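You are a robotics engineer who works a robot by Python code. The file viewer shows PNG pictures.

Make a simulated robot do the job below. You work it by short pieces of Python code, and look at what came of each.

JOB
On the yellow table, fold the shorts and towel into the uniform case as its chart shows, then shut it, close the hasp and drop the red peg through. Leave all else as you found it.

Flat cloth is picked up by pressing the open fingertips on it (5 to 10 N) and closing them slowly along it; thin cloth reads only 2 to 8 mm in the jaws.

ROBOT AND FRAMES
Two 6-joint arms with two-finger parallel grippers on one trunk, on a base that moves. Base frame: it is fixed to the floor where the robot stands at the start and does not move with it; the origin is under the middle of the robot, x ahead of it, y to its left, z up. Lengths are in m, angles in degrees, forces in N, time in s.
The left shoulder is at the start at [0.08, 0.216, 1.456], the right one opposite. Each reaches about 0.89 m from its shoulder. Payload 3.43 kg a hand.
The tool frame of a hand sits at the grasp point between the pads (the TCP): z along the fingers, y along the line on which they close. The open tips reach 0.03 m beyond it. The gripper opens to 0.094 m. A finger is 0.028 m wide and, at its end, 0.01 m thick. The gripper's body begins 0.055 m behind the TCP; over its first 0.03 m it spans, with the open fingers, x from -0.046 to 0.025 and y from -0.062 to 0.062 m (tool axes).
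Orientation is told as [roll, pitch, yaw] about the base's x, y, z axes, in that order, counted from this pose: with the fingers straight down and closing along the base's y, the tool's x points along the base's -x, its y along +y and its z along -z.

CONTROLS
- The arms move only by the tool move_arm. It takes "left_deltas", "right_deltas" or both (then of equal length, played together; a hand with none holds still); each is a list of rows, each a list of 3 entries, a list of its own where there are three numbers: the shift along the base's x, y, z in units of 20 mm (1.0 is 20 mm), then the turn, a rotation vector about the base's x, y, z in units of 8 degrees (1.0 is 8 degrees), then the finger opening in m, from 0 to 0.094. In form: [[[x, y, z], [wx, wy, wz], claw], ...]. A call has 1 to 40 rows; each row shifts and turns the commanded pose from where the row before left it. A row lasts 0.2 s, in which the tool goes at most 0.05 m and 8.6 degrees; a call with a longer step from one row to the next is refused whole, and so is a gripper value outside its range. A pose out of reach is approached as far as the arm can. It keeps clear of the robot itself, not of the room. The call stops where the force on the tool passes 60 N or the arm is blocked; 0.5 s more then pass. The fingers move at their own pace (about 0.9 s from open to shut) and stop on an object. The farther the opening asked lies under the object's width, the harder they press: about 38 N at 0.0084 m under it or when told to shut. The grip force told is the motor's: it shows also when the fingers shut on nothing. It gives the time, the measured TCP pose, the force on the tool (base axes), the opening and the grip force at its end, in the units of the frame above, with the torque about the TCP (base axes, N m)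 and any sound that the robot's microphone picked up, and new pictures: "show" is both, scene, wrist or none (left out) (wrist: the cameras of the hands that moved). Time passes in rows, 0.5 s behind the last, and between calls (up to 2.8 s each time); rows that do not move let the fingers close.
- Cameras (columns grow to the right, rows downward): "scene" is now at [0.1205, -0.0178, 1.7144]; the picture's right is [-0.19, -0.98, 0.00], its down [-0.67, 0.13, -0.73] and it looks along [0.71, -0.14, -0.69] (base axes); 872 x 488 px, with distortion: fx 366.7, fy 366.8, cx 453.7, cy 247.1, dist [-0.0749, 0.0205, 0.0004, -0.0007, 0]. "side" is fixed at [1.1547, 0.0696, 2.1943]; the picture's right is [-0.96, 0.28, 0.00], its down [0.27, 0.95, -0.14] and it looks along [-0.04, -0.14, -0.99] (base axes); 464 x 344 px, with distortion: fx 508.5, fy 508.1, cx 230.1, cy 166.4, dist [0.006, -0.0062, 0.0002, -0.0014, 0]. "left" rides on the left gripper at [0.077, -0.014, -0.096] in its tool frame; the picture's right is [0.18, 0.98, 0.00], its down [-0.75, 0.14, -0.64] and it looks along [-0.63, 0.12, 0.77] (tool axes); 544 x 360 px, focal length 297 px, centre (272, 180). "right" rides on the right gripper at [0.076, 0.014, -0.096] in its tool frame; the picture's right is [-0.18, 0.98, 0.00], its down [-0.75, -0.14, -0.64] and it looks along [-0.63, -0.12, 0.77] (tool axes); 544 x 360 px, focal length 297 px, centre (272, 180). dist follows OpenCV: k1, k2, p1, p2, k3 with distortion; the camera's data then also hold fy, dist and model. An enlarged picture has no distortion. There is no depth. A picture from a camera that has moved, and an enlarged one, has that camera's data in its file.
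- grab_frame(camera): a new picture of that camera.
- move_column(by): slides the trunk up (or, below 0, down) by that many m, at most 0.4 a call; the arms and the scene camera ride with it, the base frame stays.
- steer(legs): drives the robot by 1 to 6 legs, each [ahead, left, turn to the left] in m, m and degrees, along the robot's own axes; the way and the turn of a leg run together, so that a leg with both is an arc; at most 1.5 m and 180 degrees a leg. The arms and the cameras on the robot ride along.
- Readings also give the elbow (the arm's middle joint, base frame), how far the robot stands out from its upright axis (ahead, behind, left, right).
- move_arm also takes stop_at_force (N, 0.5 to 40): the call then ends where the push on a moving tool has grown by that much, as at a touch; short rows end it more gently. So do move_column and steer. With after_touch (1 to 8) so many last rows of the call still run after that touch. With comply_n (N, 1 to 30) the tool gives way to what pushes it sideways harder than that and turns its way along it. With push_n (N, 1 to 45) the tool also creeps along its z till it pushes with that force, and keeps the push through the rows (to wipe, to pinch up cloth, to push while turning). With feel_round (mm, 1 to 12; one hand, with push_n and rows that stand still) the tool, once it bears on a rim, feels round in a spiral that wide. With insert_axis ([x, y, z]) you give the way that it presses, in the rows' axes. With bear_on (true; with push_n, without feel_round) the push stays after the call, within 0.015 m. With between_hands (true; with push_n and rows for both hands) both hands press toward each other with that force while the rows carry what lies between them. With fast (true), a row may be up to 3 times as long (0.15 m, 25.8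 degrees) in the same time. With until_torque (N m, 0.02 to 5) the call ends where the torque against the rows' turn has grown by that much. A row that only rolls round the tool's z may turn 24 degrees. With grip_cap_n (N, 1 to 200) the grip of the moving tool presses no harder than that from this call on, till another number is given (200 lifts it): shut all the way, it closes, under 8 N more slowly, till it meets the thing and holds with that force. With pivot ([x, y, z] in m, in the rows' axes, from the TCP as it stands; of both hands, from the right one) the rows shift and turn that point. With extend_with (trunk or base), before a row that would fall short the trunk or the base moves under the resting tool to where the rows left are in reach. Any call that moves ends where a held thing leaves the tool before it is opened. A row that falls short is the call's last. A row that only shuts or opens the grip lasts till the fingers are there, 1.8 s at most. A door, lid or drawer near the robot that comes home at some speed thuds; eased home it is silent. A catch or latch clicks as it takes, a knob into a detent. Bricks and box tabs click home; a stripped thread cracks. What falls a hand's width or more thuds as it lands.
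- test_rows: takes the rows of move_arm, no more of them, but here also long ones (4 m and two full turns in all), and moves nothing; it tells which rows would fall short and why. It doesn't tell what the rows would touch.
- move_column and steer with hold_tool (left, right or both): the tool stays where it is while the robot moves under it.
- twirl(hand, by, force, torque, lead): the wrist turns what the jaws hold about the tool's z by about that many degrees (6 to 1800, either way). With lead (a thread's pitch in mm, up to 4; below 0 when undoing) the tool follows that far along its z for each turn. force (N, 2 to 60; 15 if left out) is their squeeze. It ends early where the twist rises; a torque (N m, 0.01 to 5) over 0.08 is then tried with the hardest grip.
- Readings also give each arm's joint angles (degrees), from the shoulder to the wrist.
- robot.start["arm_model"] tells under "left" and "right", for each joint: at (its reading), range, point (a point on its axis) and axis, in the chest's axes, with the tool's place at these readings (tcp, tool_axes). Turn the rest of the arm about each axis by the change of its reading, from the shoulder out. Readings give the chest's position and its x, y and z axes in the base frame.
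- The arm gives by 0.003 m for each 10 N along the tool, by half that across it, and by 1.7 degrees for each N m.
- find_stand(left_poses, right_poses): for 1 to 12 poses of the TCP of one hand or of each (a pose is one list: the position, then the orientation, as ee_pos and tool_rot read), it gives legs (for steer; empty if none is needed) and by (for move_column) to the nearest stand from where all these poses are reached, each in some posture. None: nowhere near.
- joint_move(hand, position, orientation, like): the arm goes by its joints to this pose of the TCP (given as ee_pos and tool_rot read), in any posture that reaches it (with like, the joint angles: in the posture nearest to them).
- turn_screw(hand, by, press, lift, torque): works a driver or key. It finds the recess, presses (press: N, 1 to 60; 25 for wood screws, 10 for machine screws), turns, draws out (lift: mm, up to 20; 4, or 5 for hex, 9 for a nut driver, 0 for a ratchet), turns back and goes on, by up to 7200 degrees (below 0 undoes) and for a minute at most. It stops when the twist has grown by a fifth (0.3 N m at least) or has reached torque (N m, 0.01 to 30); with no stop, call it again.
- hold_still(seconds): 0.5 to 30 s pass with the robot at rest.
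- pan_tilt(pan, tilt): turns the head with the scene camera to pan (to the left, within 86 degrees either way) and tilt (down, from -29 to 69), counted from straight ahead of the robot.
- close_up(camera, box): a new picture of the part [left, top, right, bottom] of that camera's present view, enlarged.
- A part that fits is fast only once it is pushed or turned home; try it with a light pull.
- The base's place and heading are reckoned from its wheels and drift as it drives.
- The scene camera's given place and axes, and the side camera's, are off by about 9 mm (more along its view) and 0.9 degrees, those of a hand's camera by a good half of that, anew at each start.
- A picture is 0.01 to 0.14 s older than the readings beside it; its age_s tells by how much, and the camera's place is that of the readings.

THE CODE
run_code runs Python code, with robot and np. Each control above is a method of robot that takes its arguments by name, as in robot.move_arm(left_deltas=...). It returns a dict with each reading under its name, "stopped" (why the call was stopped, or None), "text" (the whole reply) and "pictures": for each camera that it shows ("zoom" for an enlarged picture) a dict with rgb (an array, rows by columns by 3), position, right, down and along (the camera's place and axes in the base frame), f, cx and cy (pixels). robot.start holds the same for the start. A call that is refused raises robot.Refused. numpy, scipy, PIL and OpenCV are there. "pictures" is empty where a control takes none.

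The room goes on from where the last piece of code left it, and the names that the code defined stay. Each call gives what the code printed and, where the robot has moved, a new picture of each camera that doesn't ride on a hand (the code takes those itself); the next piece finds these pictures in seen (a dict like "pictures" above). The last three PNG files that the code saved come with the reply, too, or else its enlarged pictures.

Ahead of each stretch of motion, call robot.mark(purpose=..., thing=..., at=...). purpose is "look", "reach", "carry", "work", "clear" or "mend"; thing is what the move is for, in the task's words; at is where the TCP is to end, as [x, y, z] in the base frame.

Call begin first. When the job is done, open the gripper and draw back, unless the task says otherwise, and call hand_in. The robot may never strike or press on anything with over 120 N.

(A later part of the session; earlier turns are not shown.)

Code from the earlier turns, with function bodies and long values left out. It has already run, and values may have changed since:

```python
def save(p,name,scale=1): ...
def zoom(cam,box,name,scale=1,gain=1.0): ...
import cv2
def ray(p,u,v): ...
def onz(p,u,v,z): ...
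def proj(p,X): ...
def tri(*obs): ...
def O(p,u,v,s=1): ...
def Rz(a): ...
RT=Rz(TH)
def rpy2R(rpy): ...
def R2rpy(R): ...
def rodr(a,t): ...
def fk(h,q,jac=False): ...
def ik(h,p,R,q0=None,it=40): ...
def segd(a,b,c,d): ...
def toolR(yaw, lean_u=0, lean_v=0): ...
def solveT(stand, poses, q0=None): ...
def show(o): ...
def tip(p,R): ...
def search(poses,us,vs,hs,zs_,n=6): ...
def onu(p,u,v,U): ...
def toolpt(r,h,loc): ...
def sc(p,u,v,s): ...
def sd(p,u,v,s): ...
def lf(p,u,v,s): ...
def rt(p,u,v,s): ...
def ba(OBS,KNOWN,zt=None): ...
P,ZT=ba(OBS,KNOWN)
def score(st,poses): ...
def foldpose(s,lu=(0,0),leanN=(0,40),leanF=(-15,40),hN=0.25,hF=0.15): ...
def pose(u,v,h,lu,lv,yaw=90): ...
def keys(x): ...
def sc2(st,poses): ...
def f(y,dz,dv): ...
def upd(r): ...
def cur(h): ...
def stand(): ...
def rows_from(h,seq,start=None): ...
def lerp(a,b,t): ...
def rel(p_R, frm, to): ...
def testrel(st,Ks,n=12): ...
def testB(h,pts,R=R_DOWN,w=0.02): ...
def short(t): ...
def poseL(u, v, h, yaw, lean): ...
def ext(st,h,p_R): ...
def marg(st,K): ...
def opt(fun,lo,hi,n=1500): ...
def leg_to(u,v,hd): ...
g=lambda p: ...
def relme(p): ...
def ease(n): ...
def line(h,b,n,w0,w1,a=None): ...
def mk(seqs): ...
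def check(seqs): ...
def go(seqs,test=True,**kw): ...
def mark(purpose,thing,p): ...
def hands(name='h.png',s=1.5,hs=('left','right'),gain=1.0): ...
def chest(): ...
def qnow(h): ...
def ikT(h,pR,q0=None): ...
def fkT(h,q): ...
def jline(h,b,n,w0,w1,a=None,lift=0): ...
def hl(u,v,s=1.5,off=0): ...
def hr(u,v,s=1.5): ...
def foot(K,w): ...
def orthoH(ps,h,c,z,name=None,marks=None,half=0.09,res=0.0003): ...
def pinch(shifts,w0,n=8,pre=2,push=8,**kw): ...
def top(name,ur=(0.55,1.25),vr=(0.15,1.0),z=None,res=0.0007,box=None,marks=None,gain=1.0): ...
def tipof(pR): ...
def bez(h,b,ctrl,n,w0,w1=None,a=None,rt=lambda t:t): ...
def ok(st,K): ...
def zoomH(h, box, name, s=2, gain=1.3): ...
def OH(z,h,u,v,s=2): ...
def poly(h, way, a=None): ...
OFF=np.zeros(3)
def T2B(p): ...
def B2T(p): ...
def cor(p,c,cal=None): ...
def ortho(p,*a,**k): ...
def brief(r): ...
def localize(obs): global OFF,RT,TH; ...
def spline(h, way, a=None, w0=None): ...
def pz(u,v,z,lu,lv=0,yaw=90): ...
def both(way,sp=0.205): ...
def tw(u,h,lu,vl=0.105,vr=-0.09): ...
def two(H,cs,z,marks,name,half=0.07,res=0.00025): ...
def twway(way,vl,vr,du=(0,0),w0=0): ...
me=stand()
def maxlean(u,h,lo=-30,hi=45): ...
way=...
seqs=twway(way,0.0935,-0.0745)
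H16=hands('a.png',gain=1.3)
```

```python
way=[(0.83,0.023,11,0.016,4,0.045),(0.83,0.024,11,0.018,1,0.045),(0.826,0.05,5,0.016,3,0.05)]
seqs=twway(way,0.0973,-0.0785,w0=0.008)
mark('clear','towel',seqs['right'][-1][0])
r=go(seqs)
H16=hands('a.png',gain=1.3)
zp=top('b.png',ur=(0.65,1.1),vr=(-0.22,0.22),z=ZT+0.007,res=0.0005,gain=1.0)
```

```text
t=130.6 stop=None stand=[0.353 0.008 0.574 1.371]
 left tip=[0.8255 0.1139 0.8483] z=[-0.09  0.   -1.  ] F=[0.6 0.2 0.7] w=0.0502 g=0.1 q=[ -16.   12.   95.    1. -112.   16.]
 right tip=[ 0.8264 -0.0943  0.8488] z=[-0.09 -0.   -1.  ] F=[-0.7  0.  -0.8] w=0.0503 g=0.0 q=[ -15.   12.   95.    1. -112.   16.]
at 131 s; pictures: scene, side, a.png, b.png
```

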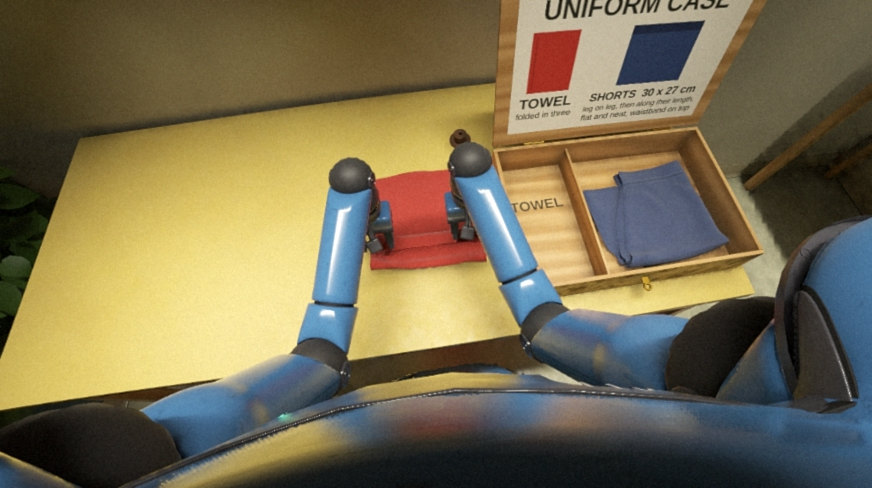

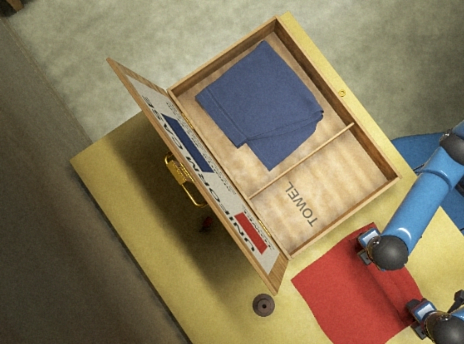

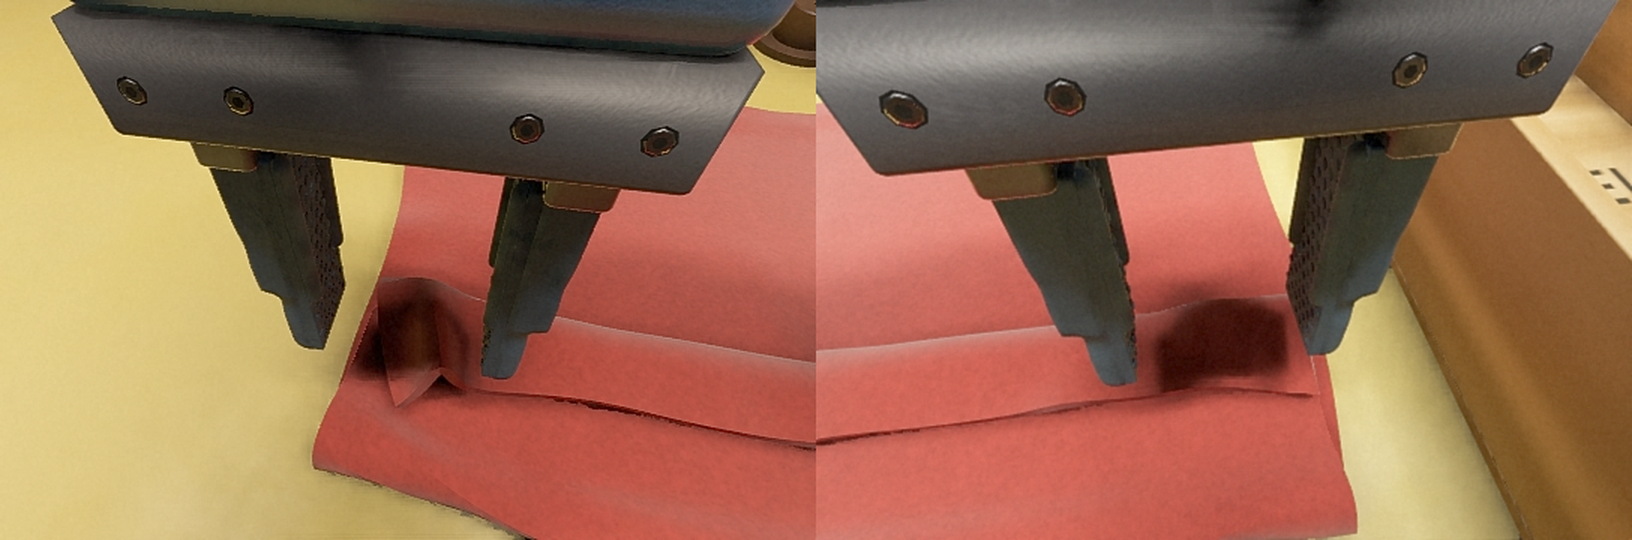

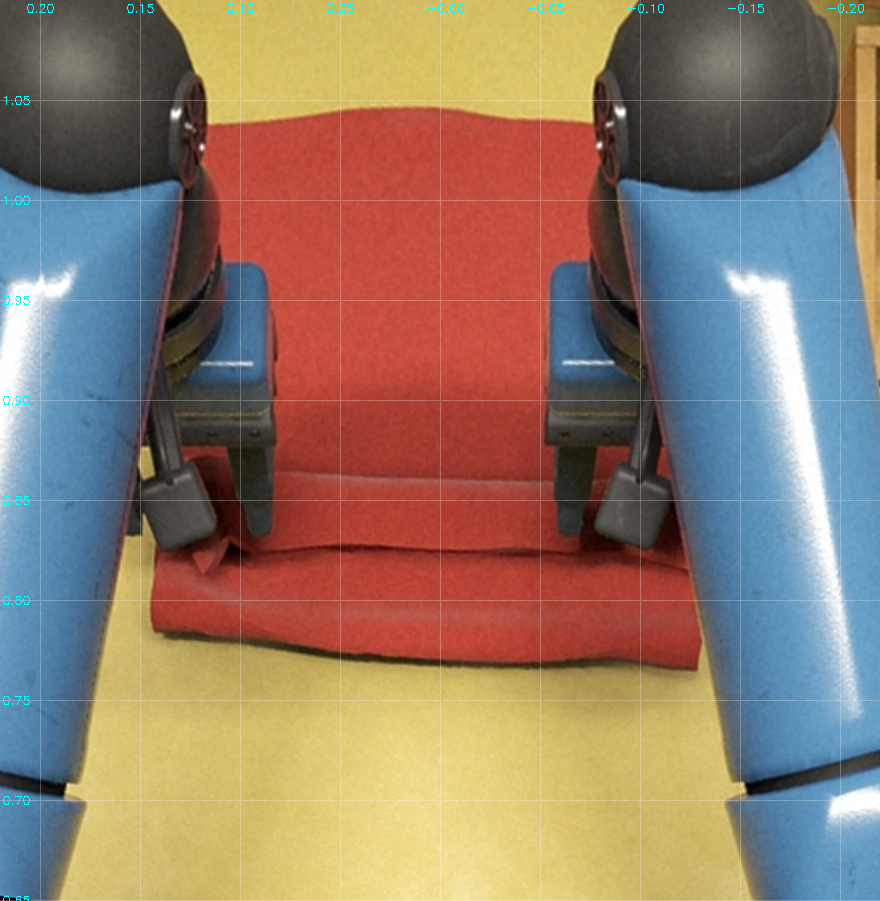

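```python
print(stand())
for h in ['left','right']:
    print(h, tipof(cur(h)))
```

```text
(np.float64(0.3526620232993313), np.float64(0.00823488523675039), np.float64(0.5741230318516628), 1.3707)
left [0.8255 0.1139 0.8483]
right [ 0.8264 -0.0943  0.8488]
at 131 s; pictures: none, as the robot has not moved
```

```python
zp=top('top.png',ur=(0.70,1.10),vr=(-0.2,0.2),z=0.806,res=0.0005)
H=hands('h.png',gain=1.2)
ps=robot.grab_frame(camera='side')['pictures']['side']
save(ps['rgb'],'side.png',2)
```

```text
at 131 s; pictures: top.png, h.png, side.png
```

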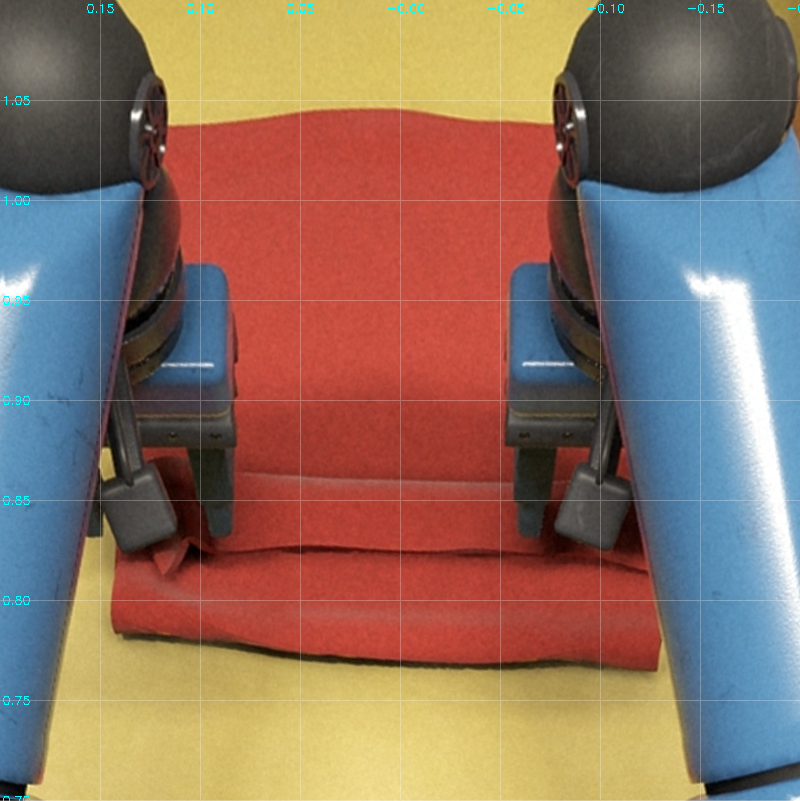

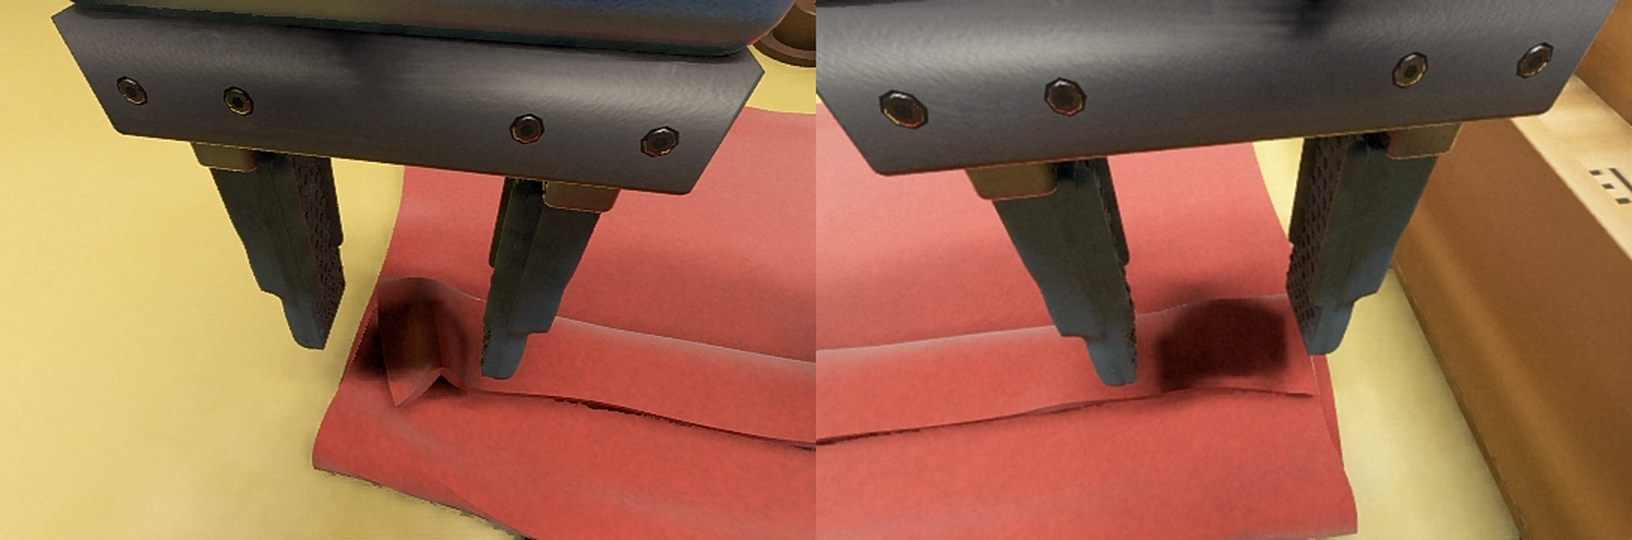

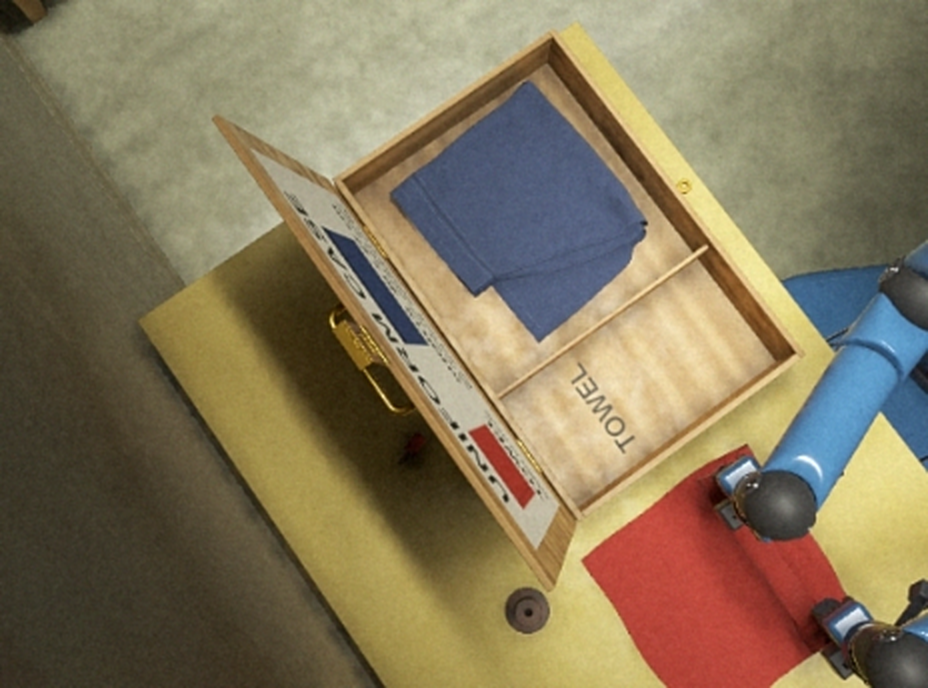

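```python
p=robot.grab_frame(camera='scene')['pictures']['scene']
save(p['rgb'],'scene.png',1.5)
zl=zoomH('left',[180,150,420,360],'zl.png',s=2)
zr=zoomH('right',[150,150,400,360],'zr.png',s=2)
print(zl['rgb'].shape,zr['rgb'].shape)
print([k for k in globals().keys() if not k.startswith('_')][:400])
```

```text
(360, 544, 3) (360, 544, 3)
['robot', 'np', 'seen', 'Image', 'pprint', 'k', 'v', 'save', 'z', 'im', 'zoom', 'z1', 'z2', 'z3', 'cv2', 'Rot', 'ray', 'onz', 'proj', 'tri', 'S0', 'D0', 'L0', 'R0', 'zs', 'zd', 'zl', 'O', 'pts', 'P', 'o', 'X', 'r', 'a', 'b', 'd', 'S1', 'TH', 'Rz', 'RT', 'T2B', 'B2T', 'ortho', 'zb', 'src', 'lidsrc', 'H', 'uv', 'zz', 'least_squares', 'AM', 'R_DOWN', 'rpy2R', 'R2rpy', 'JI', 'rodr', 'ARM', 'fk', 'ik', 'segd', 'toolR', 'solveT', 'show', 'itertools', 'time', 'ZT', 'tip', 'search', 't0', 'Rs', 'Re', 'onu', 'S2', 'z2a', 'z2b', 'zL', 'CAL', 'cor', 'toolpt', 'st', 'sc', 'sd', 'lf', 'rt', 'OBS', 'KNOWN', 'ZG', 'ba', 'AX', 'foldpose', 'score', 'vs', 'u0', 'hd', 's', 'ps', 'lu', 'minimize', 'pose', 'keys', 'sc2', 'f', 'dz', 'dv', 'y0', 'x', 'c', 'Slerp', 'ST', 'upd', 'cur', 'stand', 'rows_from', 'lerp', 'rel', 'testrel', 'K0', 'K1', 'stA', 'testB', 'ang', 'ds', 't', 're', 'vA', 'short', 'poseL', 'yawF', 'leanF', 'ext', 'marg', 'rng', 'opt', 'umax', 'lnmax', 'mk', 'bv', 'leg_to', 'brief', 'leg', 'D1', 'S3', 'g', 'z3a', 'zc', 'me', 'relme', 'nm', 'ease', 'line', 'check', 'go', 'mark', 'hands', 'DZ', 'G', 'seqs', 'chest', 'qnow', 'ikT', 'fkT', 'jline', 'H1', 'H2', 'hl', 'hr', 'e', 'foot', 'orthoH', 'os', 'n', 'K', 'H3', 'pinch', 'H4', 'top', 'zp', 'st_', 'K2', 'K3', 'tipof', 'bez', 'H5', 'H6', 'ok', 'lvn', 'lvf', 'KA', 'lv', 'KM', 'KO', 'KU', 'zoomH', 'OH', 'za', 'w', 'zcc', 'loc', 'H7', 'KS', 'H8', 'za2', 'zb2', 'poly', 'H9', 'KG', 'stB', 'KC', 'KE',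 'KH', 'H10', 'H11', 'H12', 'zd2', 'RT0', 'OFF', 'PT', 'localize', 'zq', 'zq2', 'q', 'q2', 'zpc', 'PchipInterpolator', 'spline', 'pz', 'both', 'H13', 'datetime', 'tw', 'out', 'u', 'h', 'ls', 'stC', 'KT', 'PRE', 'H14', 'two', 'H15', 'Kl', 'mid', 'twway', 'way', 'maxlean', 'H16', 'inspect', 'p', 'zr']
at 131 s; pictures: scene.png, zl.png, zr.png
```

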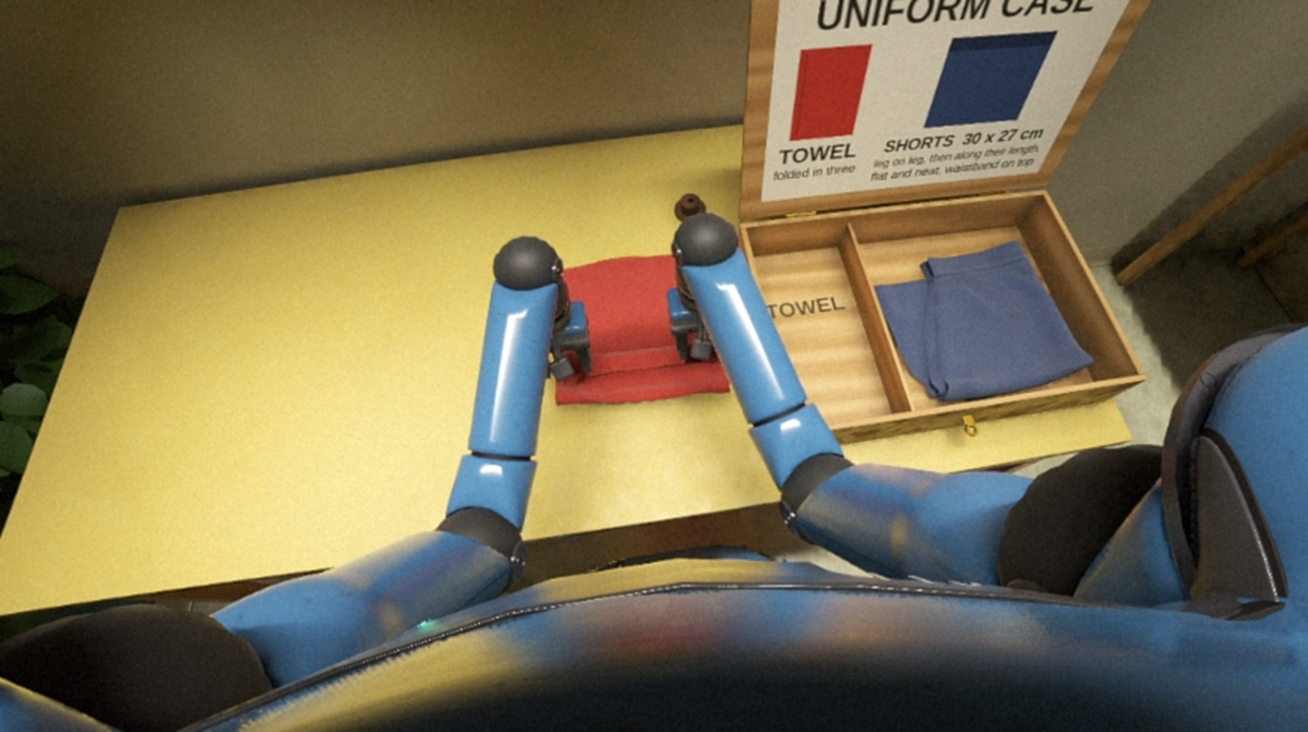

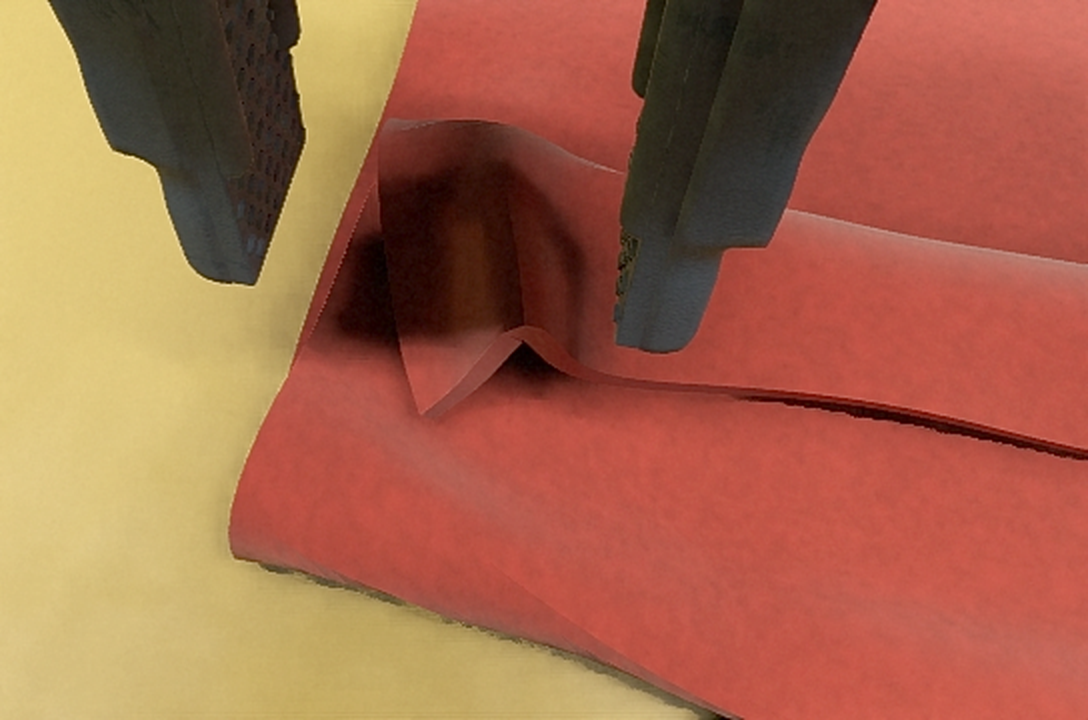

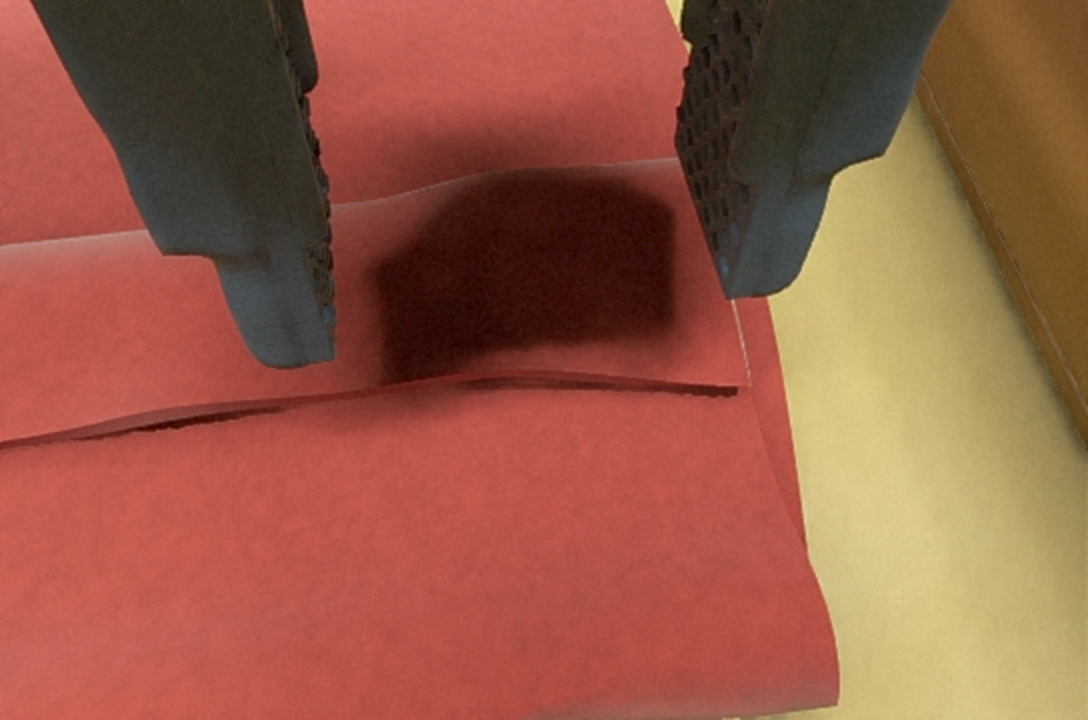

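```python
zs=zoom('scene',[360,215,500,290],'zs.png',scale=1.6)
print(zs['rgb'].shape)
for z in (0.808,0.812,0.816,0.82):
    print(z,'Lcorner',np.round(B2T(onz(*OH(zl,'left',421,412),z)),4),'Lridge',np.round(B2T(onz(*OH(zl,'left',522,330),z)),4),'Ledge',np.round(B2T(onz(*OH(zl,'left',740,392),z)),4),'Rcorner',np.round(B2T(onz(*OH(zr,'right',748,385),z)),4),'Redge',np.round(B2T(onz(*OH(zr,'right',160,412),z)),4))
```

```text
(487, 872, 3)
0.808 Lcorner [0.8119 0.1175 0.808 ] Lridge [0.8298 0.1024 0.808 ] Ledge [0.8249 0.0635 0.808 ] Rcorner [ 0.8128 -0.1287  0.808 ] Redge [ 0.8265 -0.0299  0.808 ]
0.812 Lcorner [0.8107 0.1171 0.812 ] Lridge [0.8281 0.1023 0.812 ] Ledge [0.8234 0.0643 0.812 ] Rcorner [ 0.8116 -0.1275  0.812 ] Redge [ 0.825 -0.031  0.812]
0.816 Lcorner [0.8094 0.1166 0.816 ] Lridge [0.8264 0.1022 0.816 ] Ledge [0.8218 0.0651 0.816 ] Rcorner [ 0.8104 -0.1263  0.816 ] Redge [ 0.8235 -0.0321  0.816 ]
0.82 Lcorner [0.8081 0.1162 0.82  ] Lridge [0.8248 0.1021 0.82  ] Ledge [0.8203 0.0659 0.82  ] Rcorner [ 0.8092 -0.1252  0.82  ] Redge [ 0.822  -0.0332  0.82  ]
at 131 s; pictures: zs.png
```

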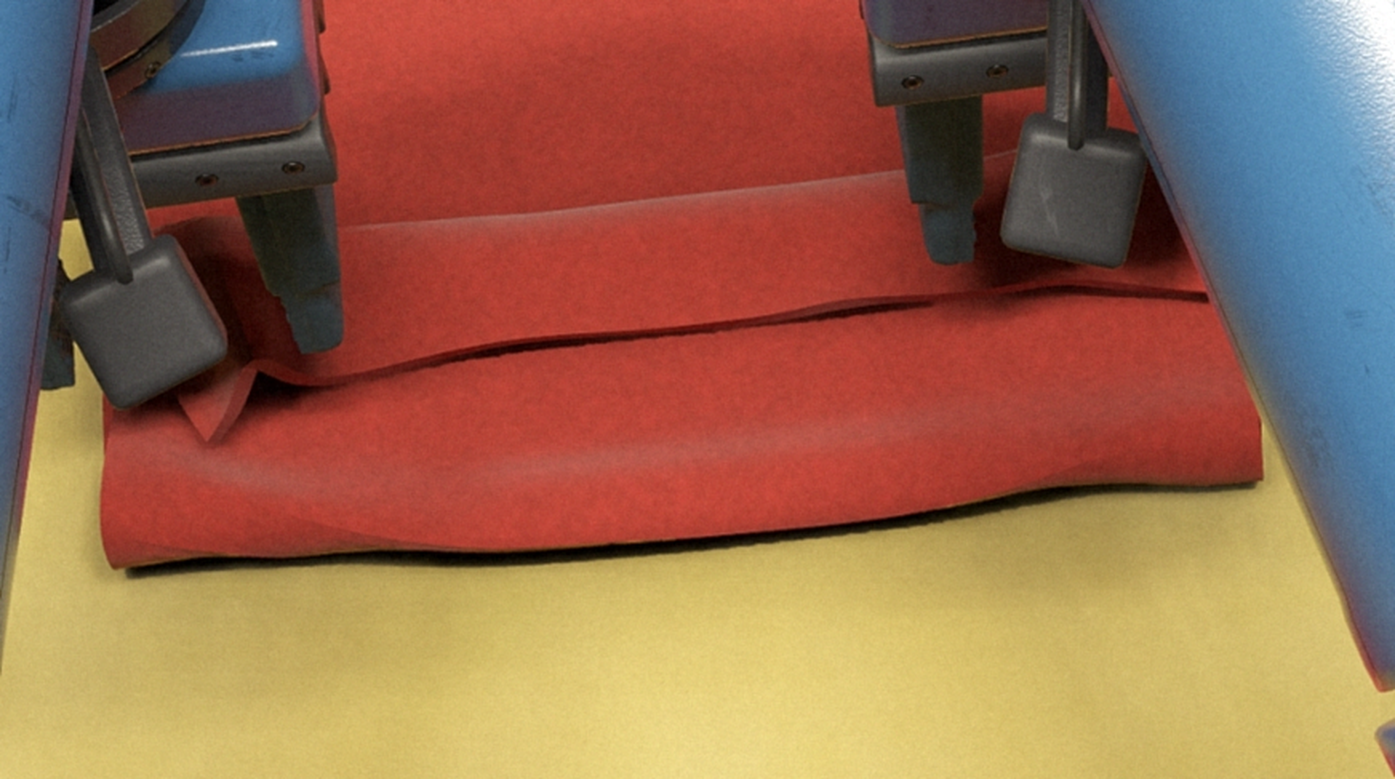

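```python
S=cor(zs,'scene')
for nm,a,b in [('Lcorner',O(S,208,440,1.6),OH(zl,'left',421,412)),('Lridge',O(S,256,368,1.6),OH(zl,'left',522,330)),('crease L corner',O(S,112,566,1.6),OH(zl,'left',236,556)),('crease R corner',O(S,1260,478,1.6),OH(zr,'right',836,704)),('R ridge',O(S,1070,286,1.6),OH(zr,'right',520,373))]:
    X,e=tri(a,b);print(nm,np.round(B2T(X),4),e)
```

```text
Lcorner [0.8127 0.118  0.8054] [0.0002, 0.0002]
Lridge [0.8211 0.1023 0.8262] [0.0011, 0.0011]
crease L corner [0.7844 0.143  0.8045] [0.0001, 0.0001]
crease R corner [ 0.765  -0.1279  0.8046] [0.0001, 0.0001]
R ridge [ 0.8269 -0.0923  0.7933] [0.0008, 0.0008]
at 131 s; pictures: none, as the robot has not moved
```

```python
def tw2(way,w0=None):
    # way: (u,z,lean,vl,vr,n,w)
    return {'left':spline('left',[(pz(u,vl,z,l,0,0),n,w) for u,z,l,vl,vr,n,w in way],w0=w0),'right':spline('right',[(pz(u-0.002,vr,z,l,0,0),n,w) for u,z,l,vl,vr,n,w in way],w0=w0)}
way=[(0.800,0.832,3,0.085,-0.076,4,0.068),(0.795,0.8115,3,0.076,-0.070,4,0.07),(0.815,0.8088,3,0.076,-0.070,3,0.07),(0.86,0.8088,2,0.078,-0.070,6,0.07),(0.895,0.8105,0,0.082,-0.072,5,0.07),(0.915,0.825,-3,0.086,-0.076,3,0.07),(0.965,0.85,-10,0.105,-0.092,5,0.05)]
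seqs=tw2(way,w0=0.05)
print(check(seqs),len(seqs['left']))
for s in seqs['left'][::2]: print(np.round(tipof(s[:2]),4),round(s[2],3))
```

```text
True 30
[0.8169 0.1046 0.8446] 0.055
[0.8035 0.0896 0.8364] 0.064
[0.798  0.0817 0.8265] 0.069
[0.7954 0.0768 0.8147] 0.07
[0.7986 0.076  0.8101] 0.07
[0.815  0.076  0.8088] 0.07
[0.8297 0.0763 0.8088] 0.07
[0.845  0.0771 0.8088] 0.07
[0.86   0.078  0.8088] 0.07
[0.8743 0.0793 0.8091] 0.07
[0.8882 0.081  0.8099] 0.07
[0.9015 0.0831 0.8135] 0.07
[0.915 0.086 0.825] 0.07
[0.9325 0.0915 0.8349] 0.062
[0.9533 0.0999 0.8449] 0.054
at 131 s; pictures: scene, side
```

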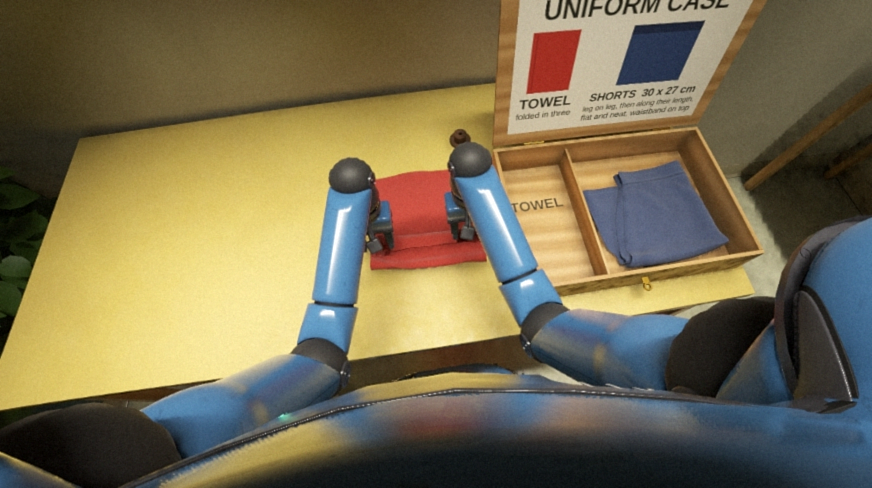

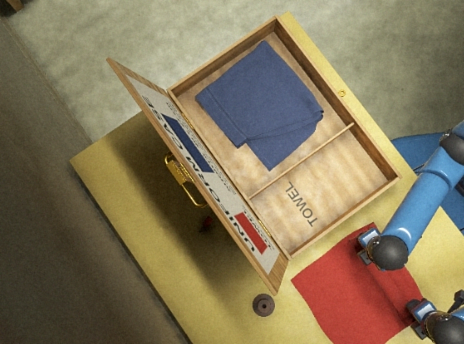

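```python
mark('work','towel: sweep the turned-back edge flat',[0.895,0.082,0.84])
SW=seqs
r=go({h:s[:16] for h,s in SW.items()})
H=hands('h.png',gain=1.2)
zs=zoom('scene',[350,190,510,280],'zs.png',scale=1.4)
```

```text
t=134.2 stop=None stand=[0.353 0.008 0.574 1.371]
 left tip=[0.8527 0.0777 0.8091] z=[-0.04 -0.   -1.  ] F=[-2.9  0.3  3.5] w=0.0695 g=0.1 q=[ -19.   16.   83.    1. -101.   19.]
 right tip=[ 0.8504 -0.0699  0.8096] z=[-0.03 -0.01 -1.  ] F=[-4.5  1.4  1. ] w=0.0702 g=0.1 q=[ -18.   14.   86.    0. -102.   18.]
at 134 s; pictures: scene, side, h.png, zs.png
```

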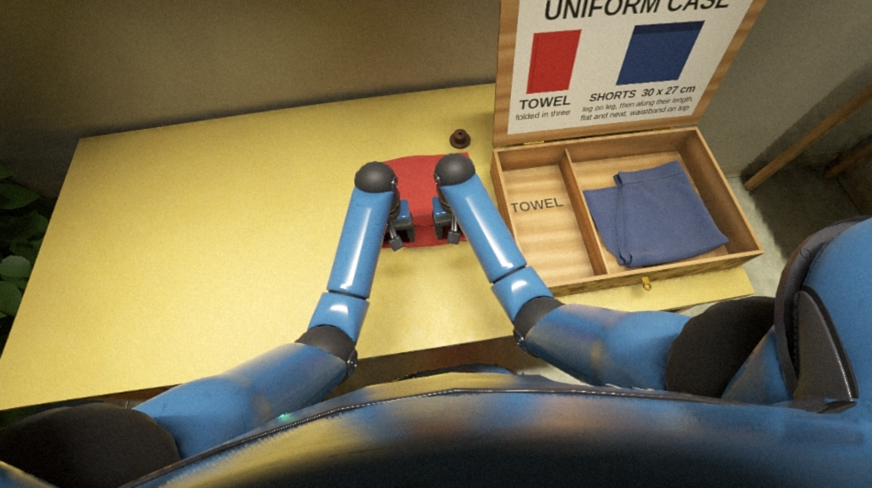

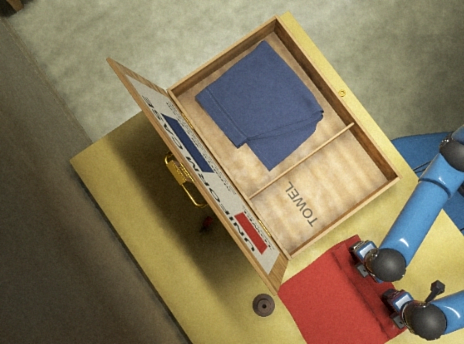

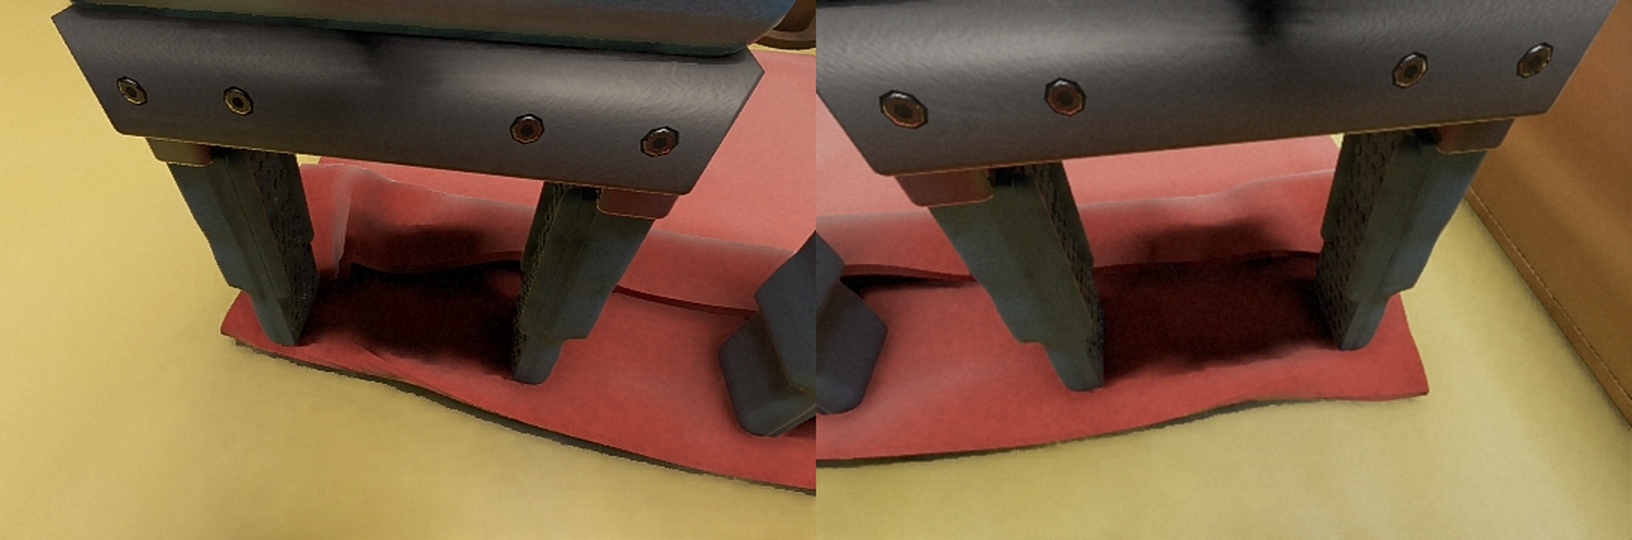

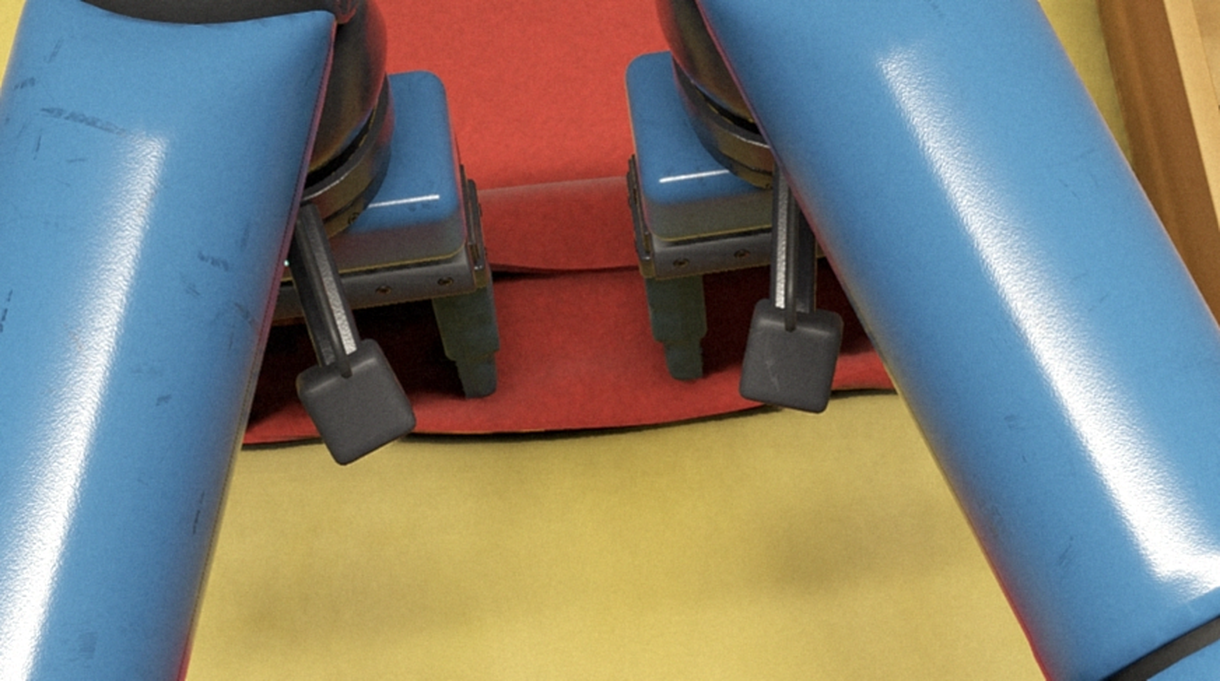

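```python
zl=zoomH('left',[330,110,544,340],'zl.png',s=2)
zr=zoomH('right',[0,110,214,340],'zr.png',s=2)
zd=zoom('side',[230,215,440,344],'zd.png',scale=2)
```

```text
at 134 s; pictures: zl.png, zr.png, zd.png
```

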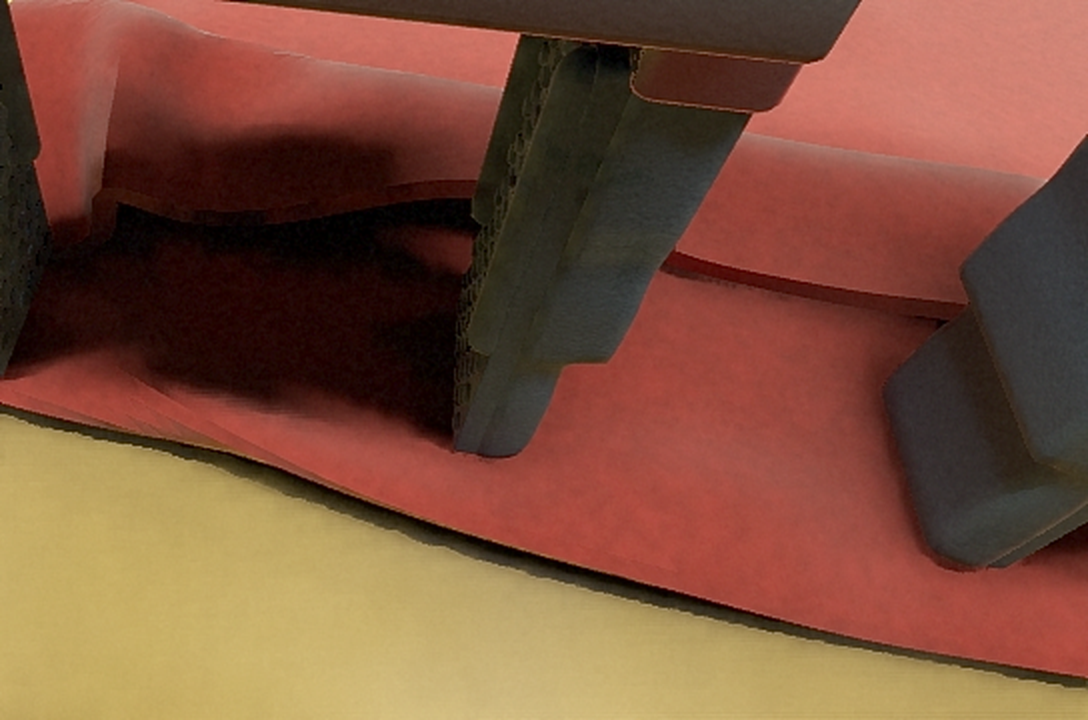

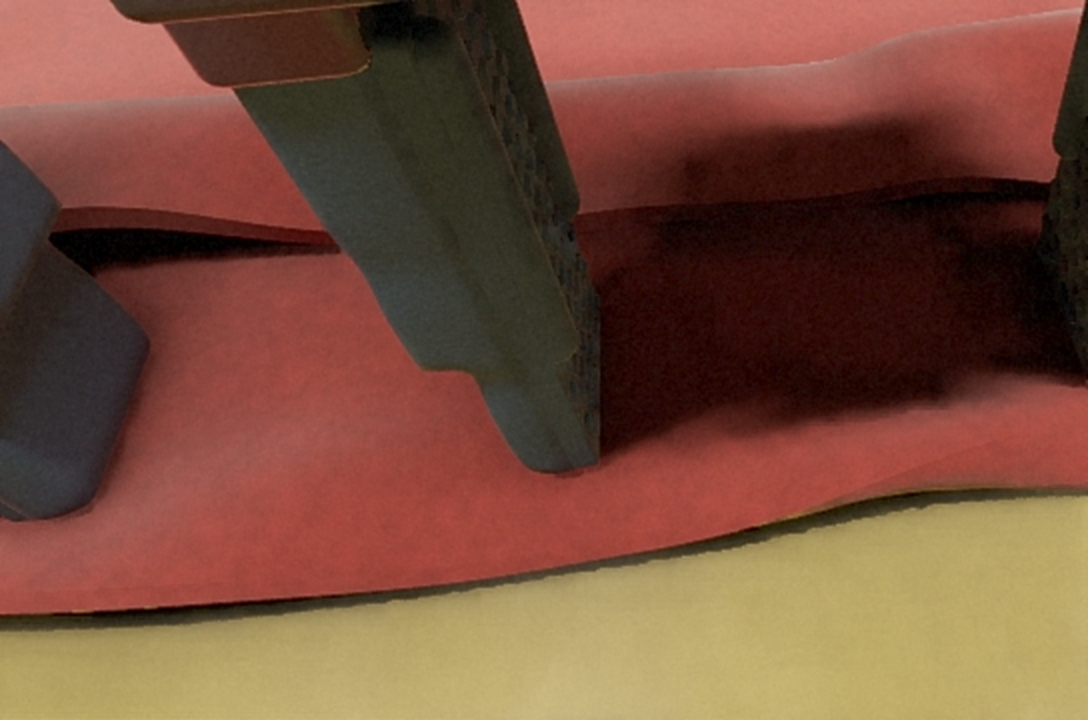

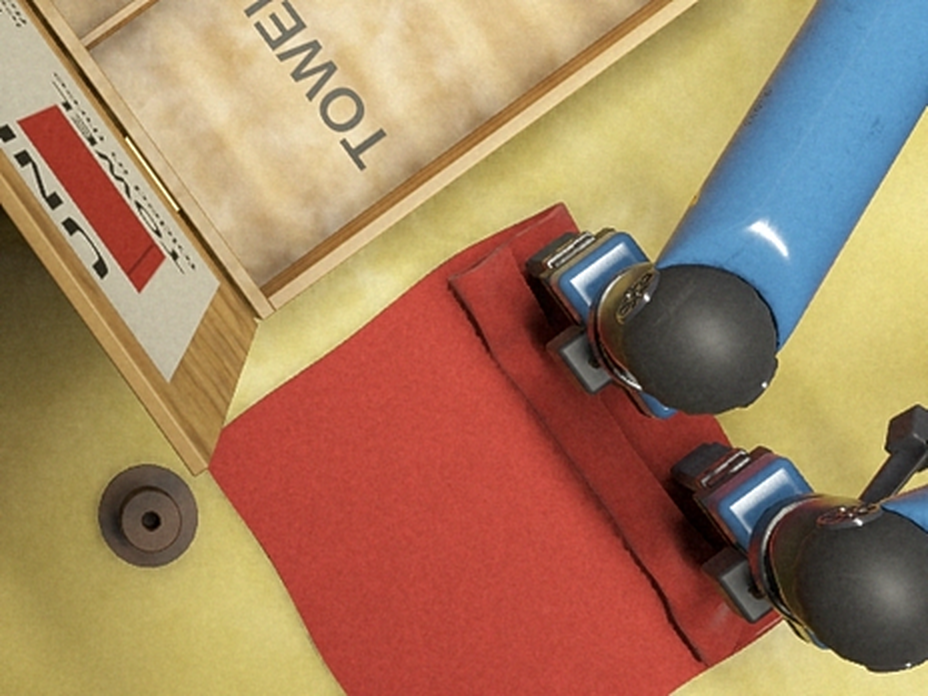

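```python
from scipy.ndimage import gaussian_filter, uniform_filter
def samp(p,U,V,Z):
    X=np.stack([U,V,Z],-1).reshape(-1,3)@RT.T+OFF
    uv=proj(p,X).astype(np.float32).reshape(U.shape+(2,))
    g=p['rgb'].astype(np.float32)
    return cv2.remap(g,uv[...,0],uv[...,1],cv2.INTER_LINEAR)
def sweepst(A,B,ur,vr,zs_,res=0.0003,win=31):
    us=np.arange(ur[1],ur[0],-res);vs_=np.arange(vr[1],vr[0],-res);U,V=np.meshgrid(us,vs_,indexing='ij');C=[]
    for z in zs_:
        a=samp(A,U,V,U*0+z)[...,0];b=samp(B,U,V,U*0+z)[...,0]
        a=gaussian_filter(a,1.2)-gaussian_filter(a,7);b=gaussian_filter(b,1.2)-gaussian_filter(b,7)
        C.append(uniform_filter(a*b,win)/np.sqrt(uniform_filter(a*a,win)*uniform_filter(b*b,win)+1e-6))
    C=np.array(C);return us,vs_,np.array(zs_)[C.argmax(0)],C.max(0)
za=robot.close_up(camera='left',box=[20,70,170,240])['pictures']['zoom']
zb=robot.close_up(camera='right',box=[385,70,535,240])['pictures']['zoom']
A=cor(za,'left');B=cor(zb,'right')
us,vs_,Zb,Cb=sweepst(A,B,(0.81,0.96),(-0.025,0.03),np.arange(0.795,0.83,0.0005))
for i in range(10,len(us),12):
    print('%.3f'%us[i],' '.join('%.4f(%.2f)'%(Zb[i,j],Cb[i,j]) for j in range(40,len(vs_)-20,25)))
U,V=np.meshgrid(us,vs_,indexing='ij')
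save(np.concatenate([samp(A,U,V,U*0+0.812),samp(B,U,V,U*0+0.812)],1).astype(np.uint8),'st.png',2)
```

```text
0.957 0.7990(0.61) 0.8005(0.88) 0.8015(0.78) 0.8020(0.44) 0.7980(0.16)
0.953 0.8025(0.56) 0.8035(0.88) 0.8045(0.77) 0.8055(0.44) 0.8010(0.22)
0.950 0.8055(0.63) 0.8065(0.75) 0.8075(0.76) 0.8085(0.46) 0.8035(0.23)
0.946 0.8085(0.72) 0.8090(0.55) 0.8110(0.75) 0.8115(0.47) 0.8065(0.24)
0.943 0.8115(0.80) 0.8120(0.53) 0.8140(0.76) 0.8145(0.48) 0.8095(0.24)
0.939 0.8145(0.85) 0.8150(0.57) 0.8165(0.74) 0.8175(0.47) 0.8125(0.24)
0.935 0.8175(0.88) 0.8180(0.61) 0.8195(0.63) 0.8205(0.47) 0.8010(0.33)
0.932 0.8205(0.88) 0.8215(0.66) 0.8225(0.47) 0.8235(0.46) 0.8090(0.53)
0.928 0.8235(0.88) 0.8245(0.73) 0.8100(0.48) 0.8265(0.45) 0.8115(0.73)
0.925 0.8265(0.86) 0.8275(0.76) 0.8285(0.49) 0.8295(0.44) 0.8240(0.41)
0.921 0.8295(0.85) 0.8205(0.25) 0.8175(0.34) 0.8270(0.26) 0.8270(0.41)
0.917 0.8295(0.52) 0.8200(0.28) 0.8205(0.38) 0.8295(0.31) 0.8295(0.26)
0.914 0.8255(0.40) 0.8250(0.25) 0.7990(0.42) 0.8050(0.16) 0.8050(0.12)
0.910 0.8285(0.35) 0.8280(0.38) 0.8265(0.19) 0.8070(0.17) 0.7970(0.22)
0.907 0.8155(0.20) 0.8120(0.16) 0.8295(0.10) 0.8295(0.14) 0.8290(0.35)
0.903 0.8110(0.48) 0.8120(0.23) 0.8210(0.13) 0.8140(0.17) 0.8090(0.15)
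0.899 0.8115(0.24) 0.8130(0.27) 0.8010(0.24) 0.8010(0.22) 0.8020(0.21)
0.896 0.8125(0.26) 0.8175(0.13) 0.7950(0.19) 0.7950(0.13) 0.8260(0.24)
0.892 0.8130(0.22) 0.8055(0.08) 0.7950(0.24) 0.7950(0.17) 0.8065(0.25)
0.889 0.8140(0.20) 0.8025(0.18) 0.7950(0.35) 0.7975(0.17) 0.8080(0.22)
0.885 0.8150(0.26) 0.7960(0.21) 0.8070(0.36) 0.8225(0.34) 0.8125(0.39)
0.881 0.8190(0.33) 0.8095(0.17) 0.8110(0.36) 0.8200(0.37) 0.8190(0.28)
0.878 0.8220(0.38) 0.8100(0.25) 0.8130(0.25) 0.8250(0.20) 0.8255(0.29)
0.874 0.8250(0.34) 0.8100(0.29) 0.8135(0.23) 0.8120(0.29) 0.7960(0.35)
0.871 0.8085(0.24) 0.8130(0.32) 0.8025(0.20) 0.8240(0.38) 0.8040(0.27)
0.867 0.8175(0.27) 0.8170(0.32) 0.8040(0.33) 0.8270(0.35) 0.8045(0.32)
0.863 0.8085(0.27) 0.8185(0.41) 0.7950(0.26) 0.8260(0.22) 0.8010(0.20)
0.860 0.8080(0.34) 0.7960(0.30) 0.8255(0.44) 0.8180(0.23) 0.8015(0.36)
0.856 0.8295(0.36) 0.8290(0.46) 0.8290(0.57) 0.8020(0.23) 0.8015(0.25)
0.853 0.8290(0.58) 0.8255(0.39) 0.8295(0.41) 0.8005(0.35) 0.8010(0.33)
0.849 0.8290(0.70) 0.8065(0.33) 0.8075(0.21) 0.8115(0.38) 0.8175(0.39)
0.845 0.8290(0.55) 0.8055(0.23) 0.8070(0.35) 0.8265(0.45) 0.8165(0.51)
0.842 0.7950(0.49) 0.7950(0.41) 0.7950(0.52) 0.8255(0.44) 0.8155(0.64)
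0.838 0.8030(0.22) 0.8010(0.80) 0.8015(0.80) 0.8050(0.56) 0.8150(0.42)
0.835 0.8145(0.40) 0.8120(0.80) 0.8125(0.81) 0.8220(0.39) 0.8290(0.19)
0.831 0.8255(0.48) 0.8235(0.80) 0.8235(0.82) 0.8255(0.52) 0.8260(0.09)
0.827 0.7950(0.70) 0.7980(0.82) 0.7985(0.82) 0.7950(0.69) 0.8170(-0.07)
0.824 0.8055(0.70) 0.8090(0.81) 0.8095(0.83) 0.8055(0.69) 0.8020(0.55)
0.820 0.8165(0.70) 0.8205(0.82) 0.8205(0.82) 0.8165(0.70) 0.8135(0.55)
0.817 0.8275(0.69) 0.8295(0.77) 0.8295(0.76) 0.8280(0.69) 0.8245(0.52)
0.813 0.8295(0.39) 0.8295(0.44) 0.8295(0.44) 0.8295(0.38) 0.8295(0.22)
at 134 s; pictures: st.png
```

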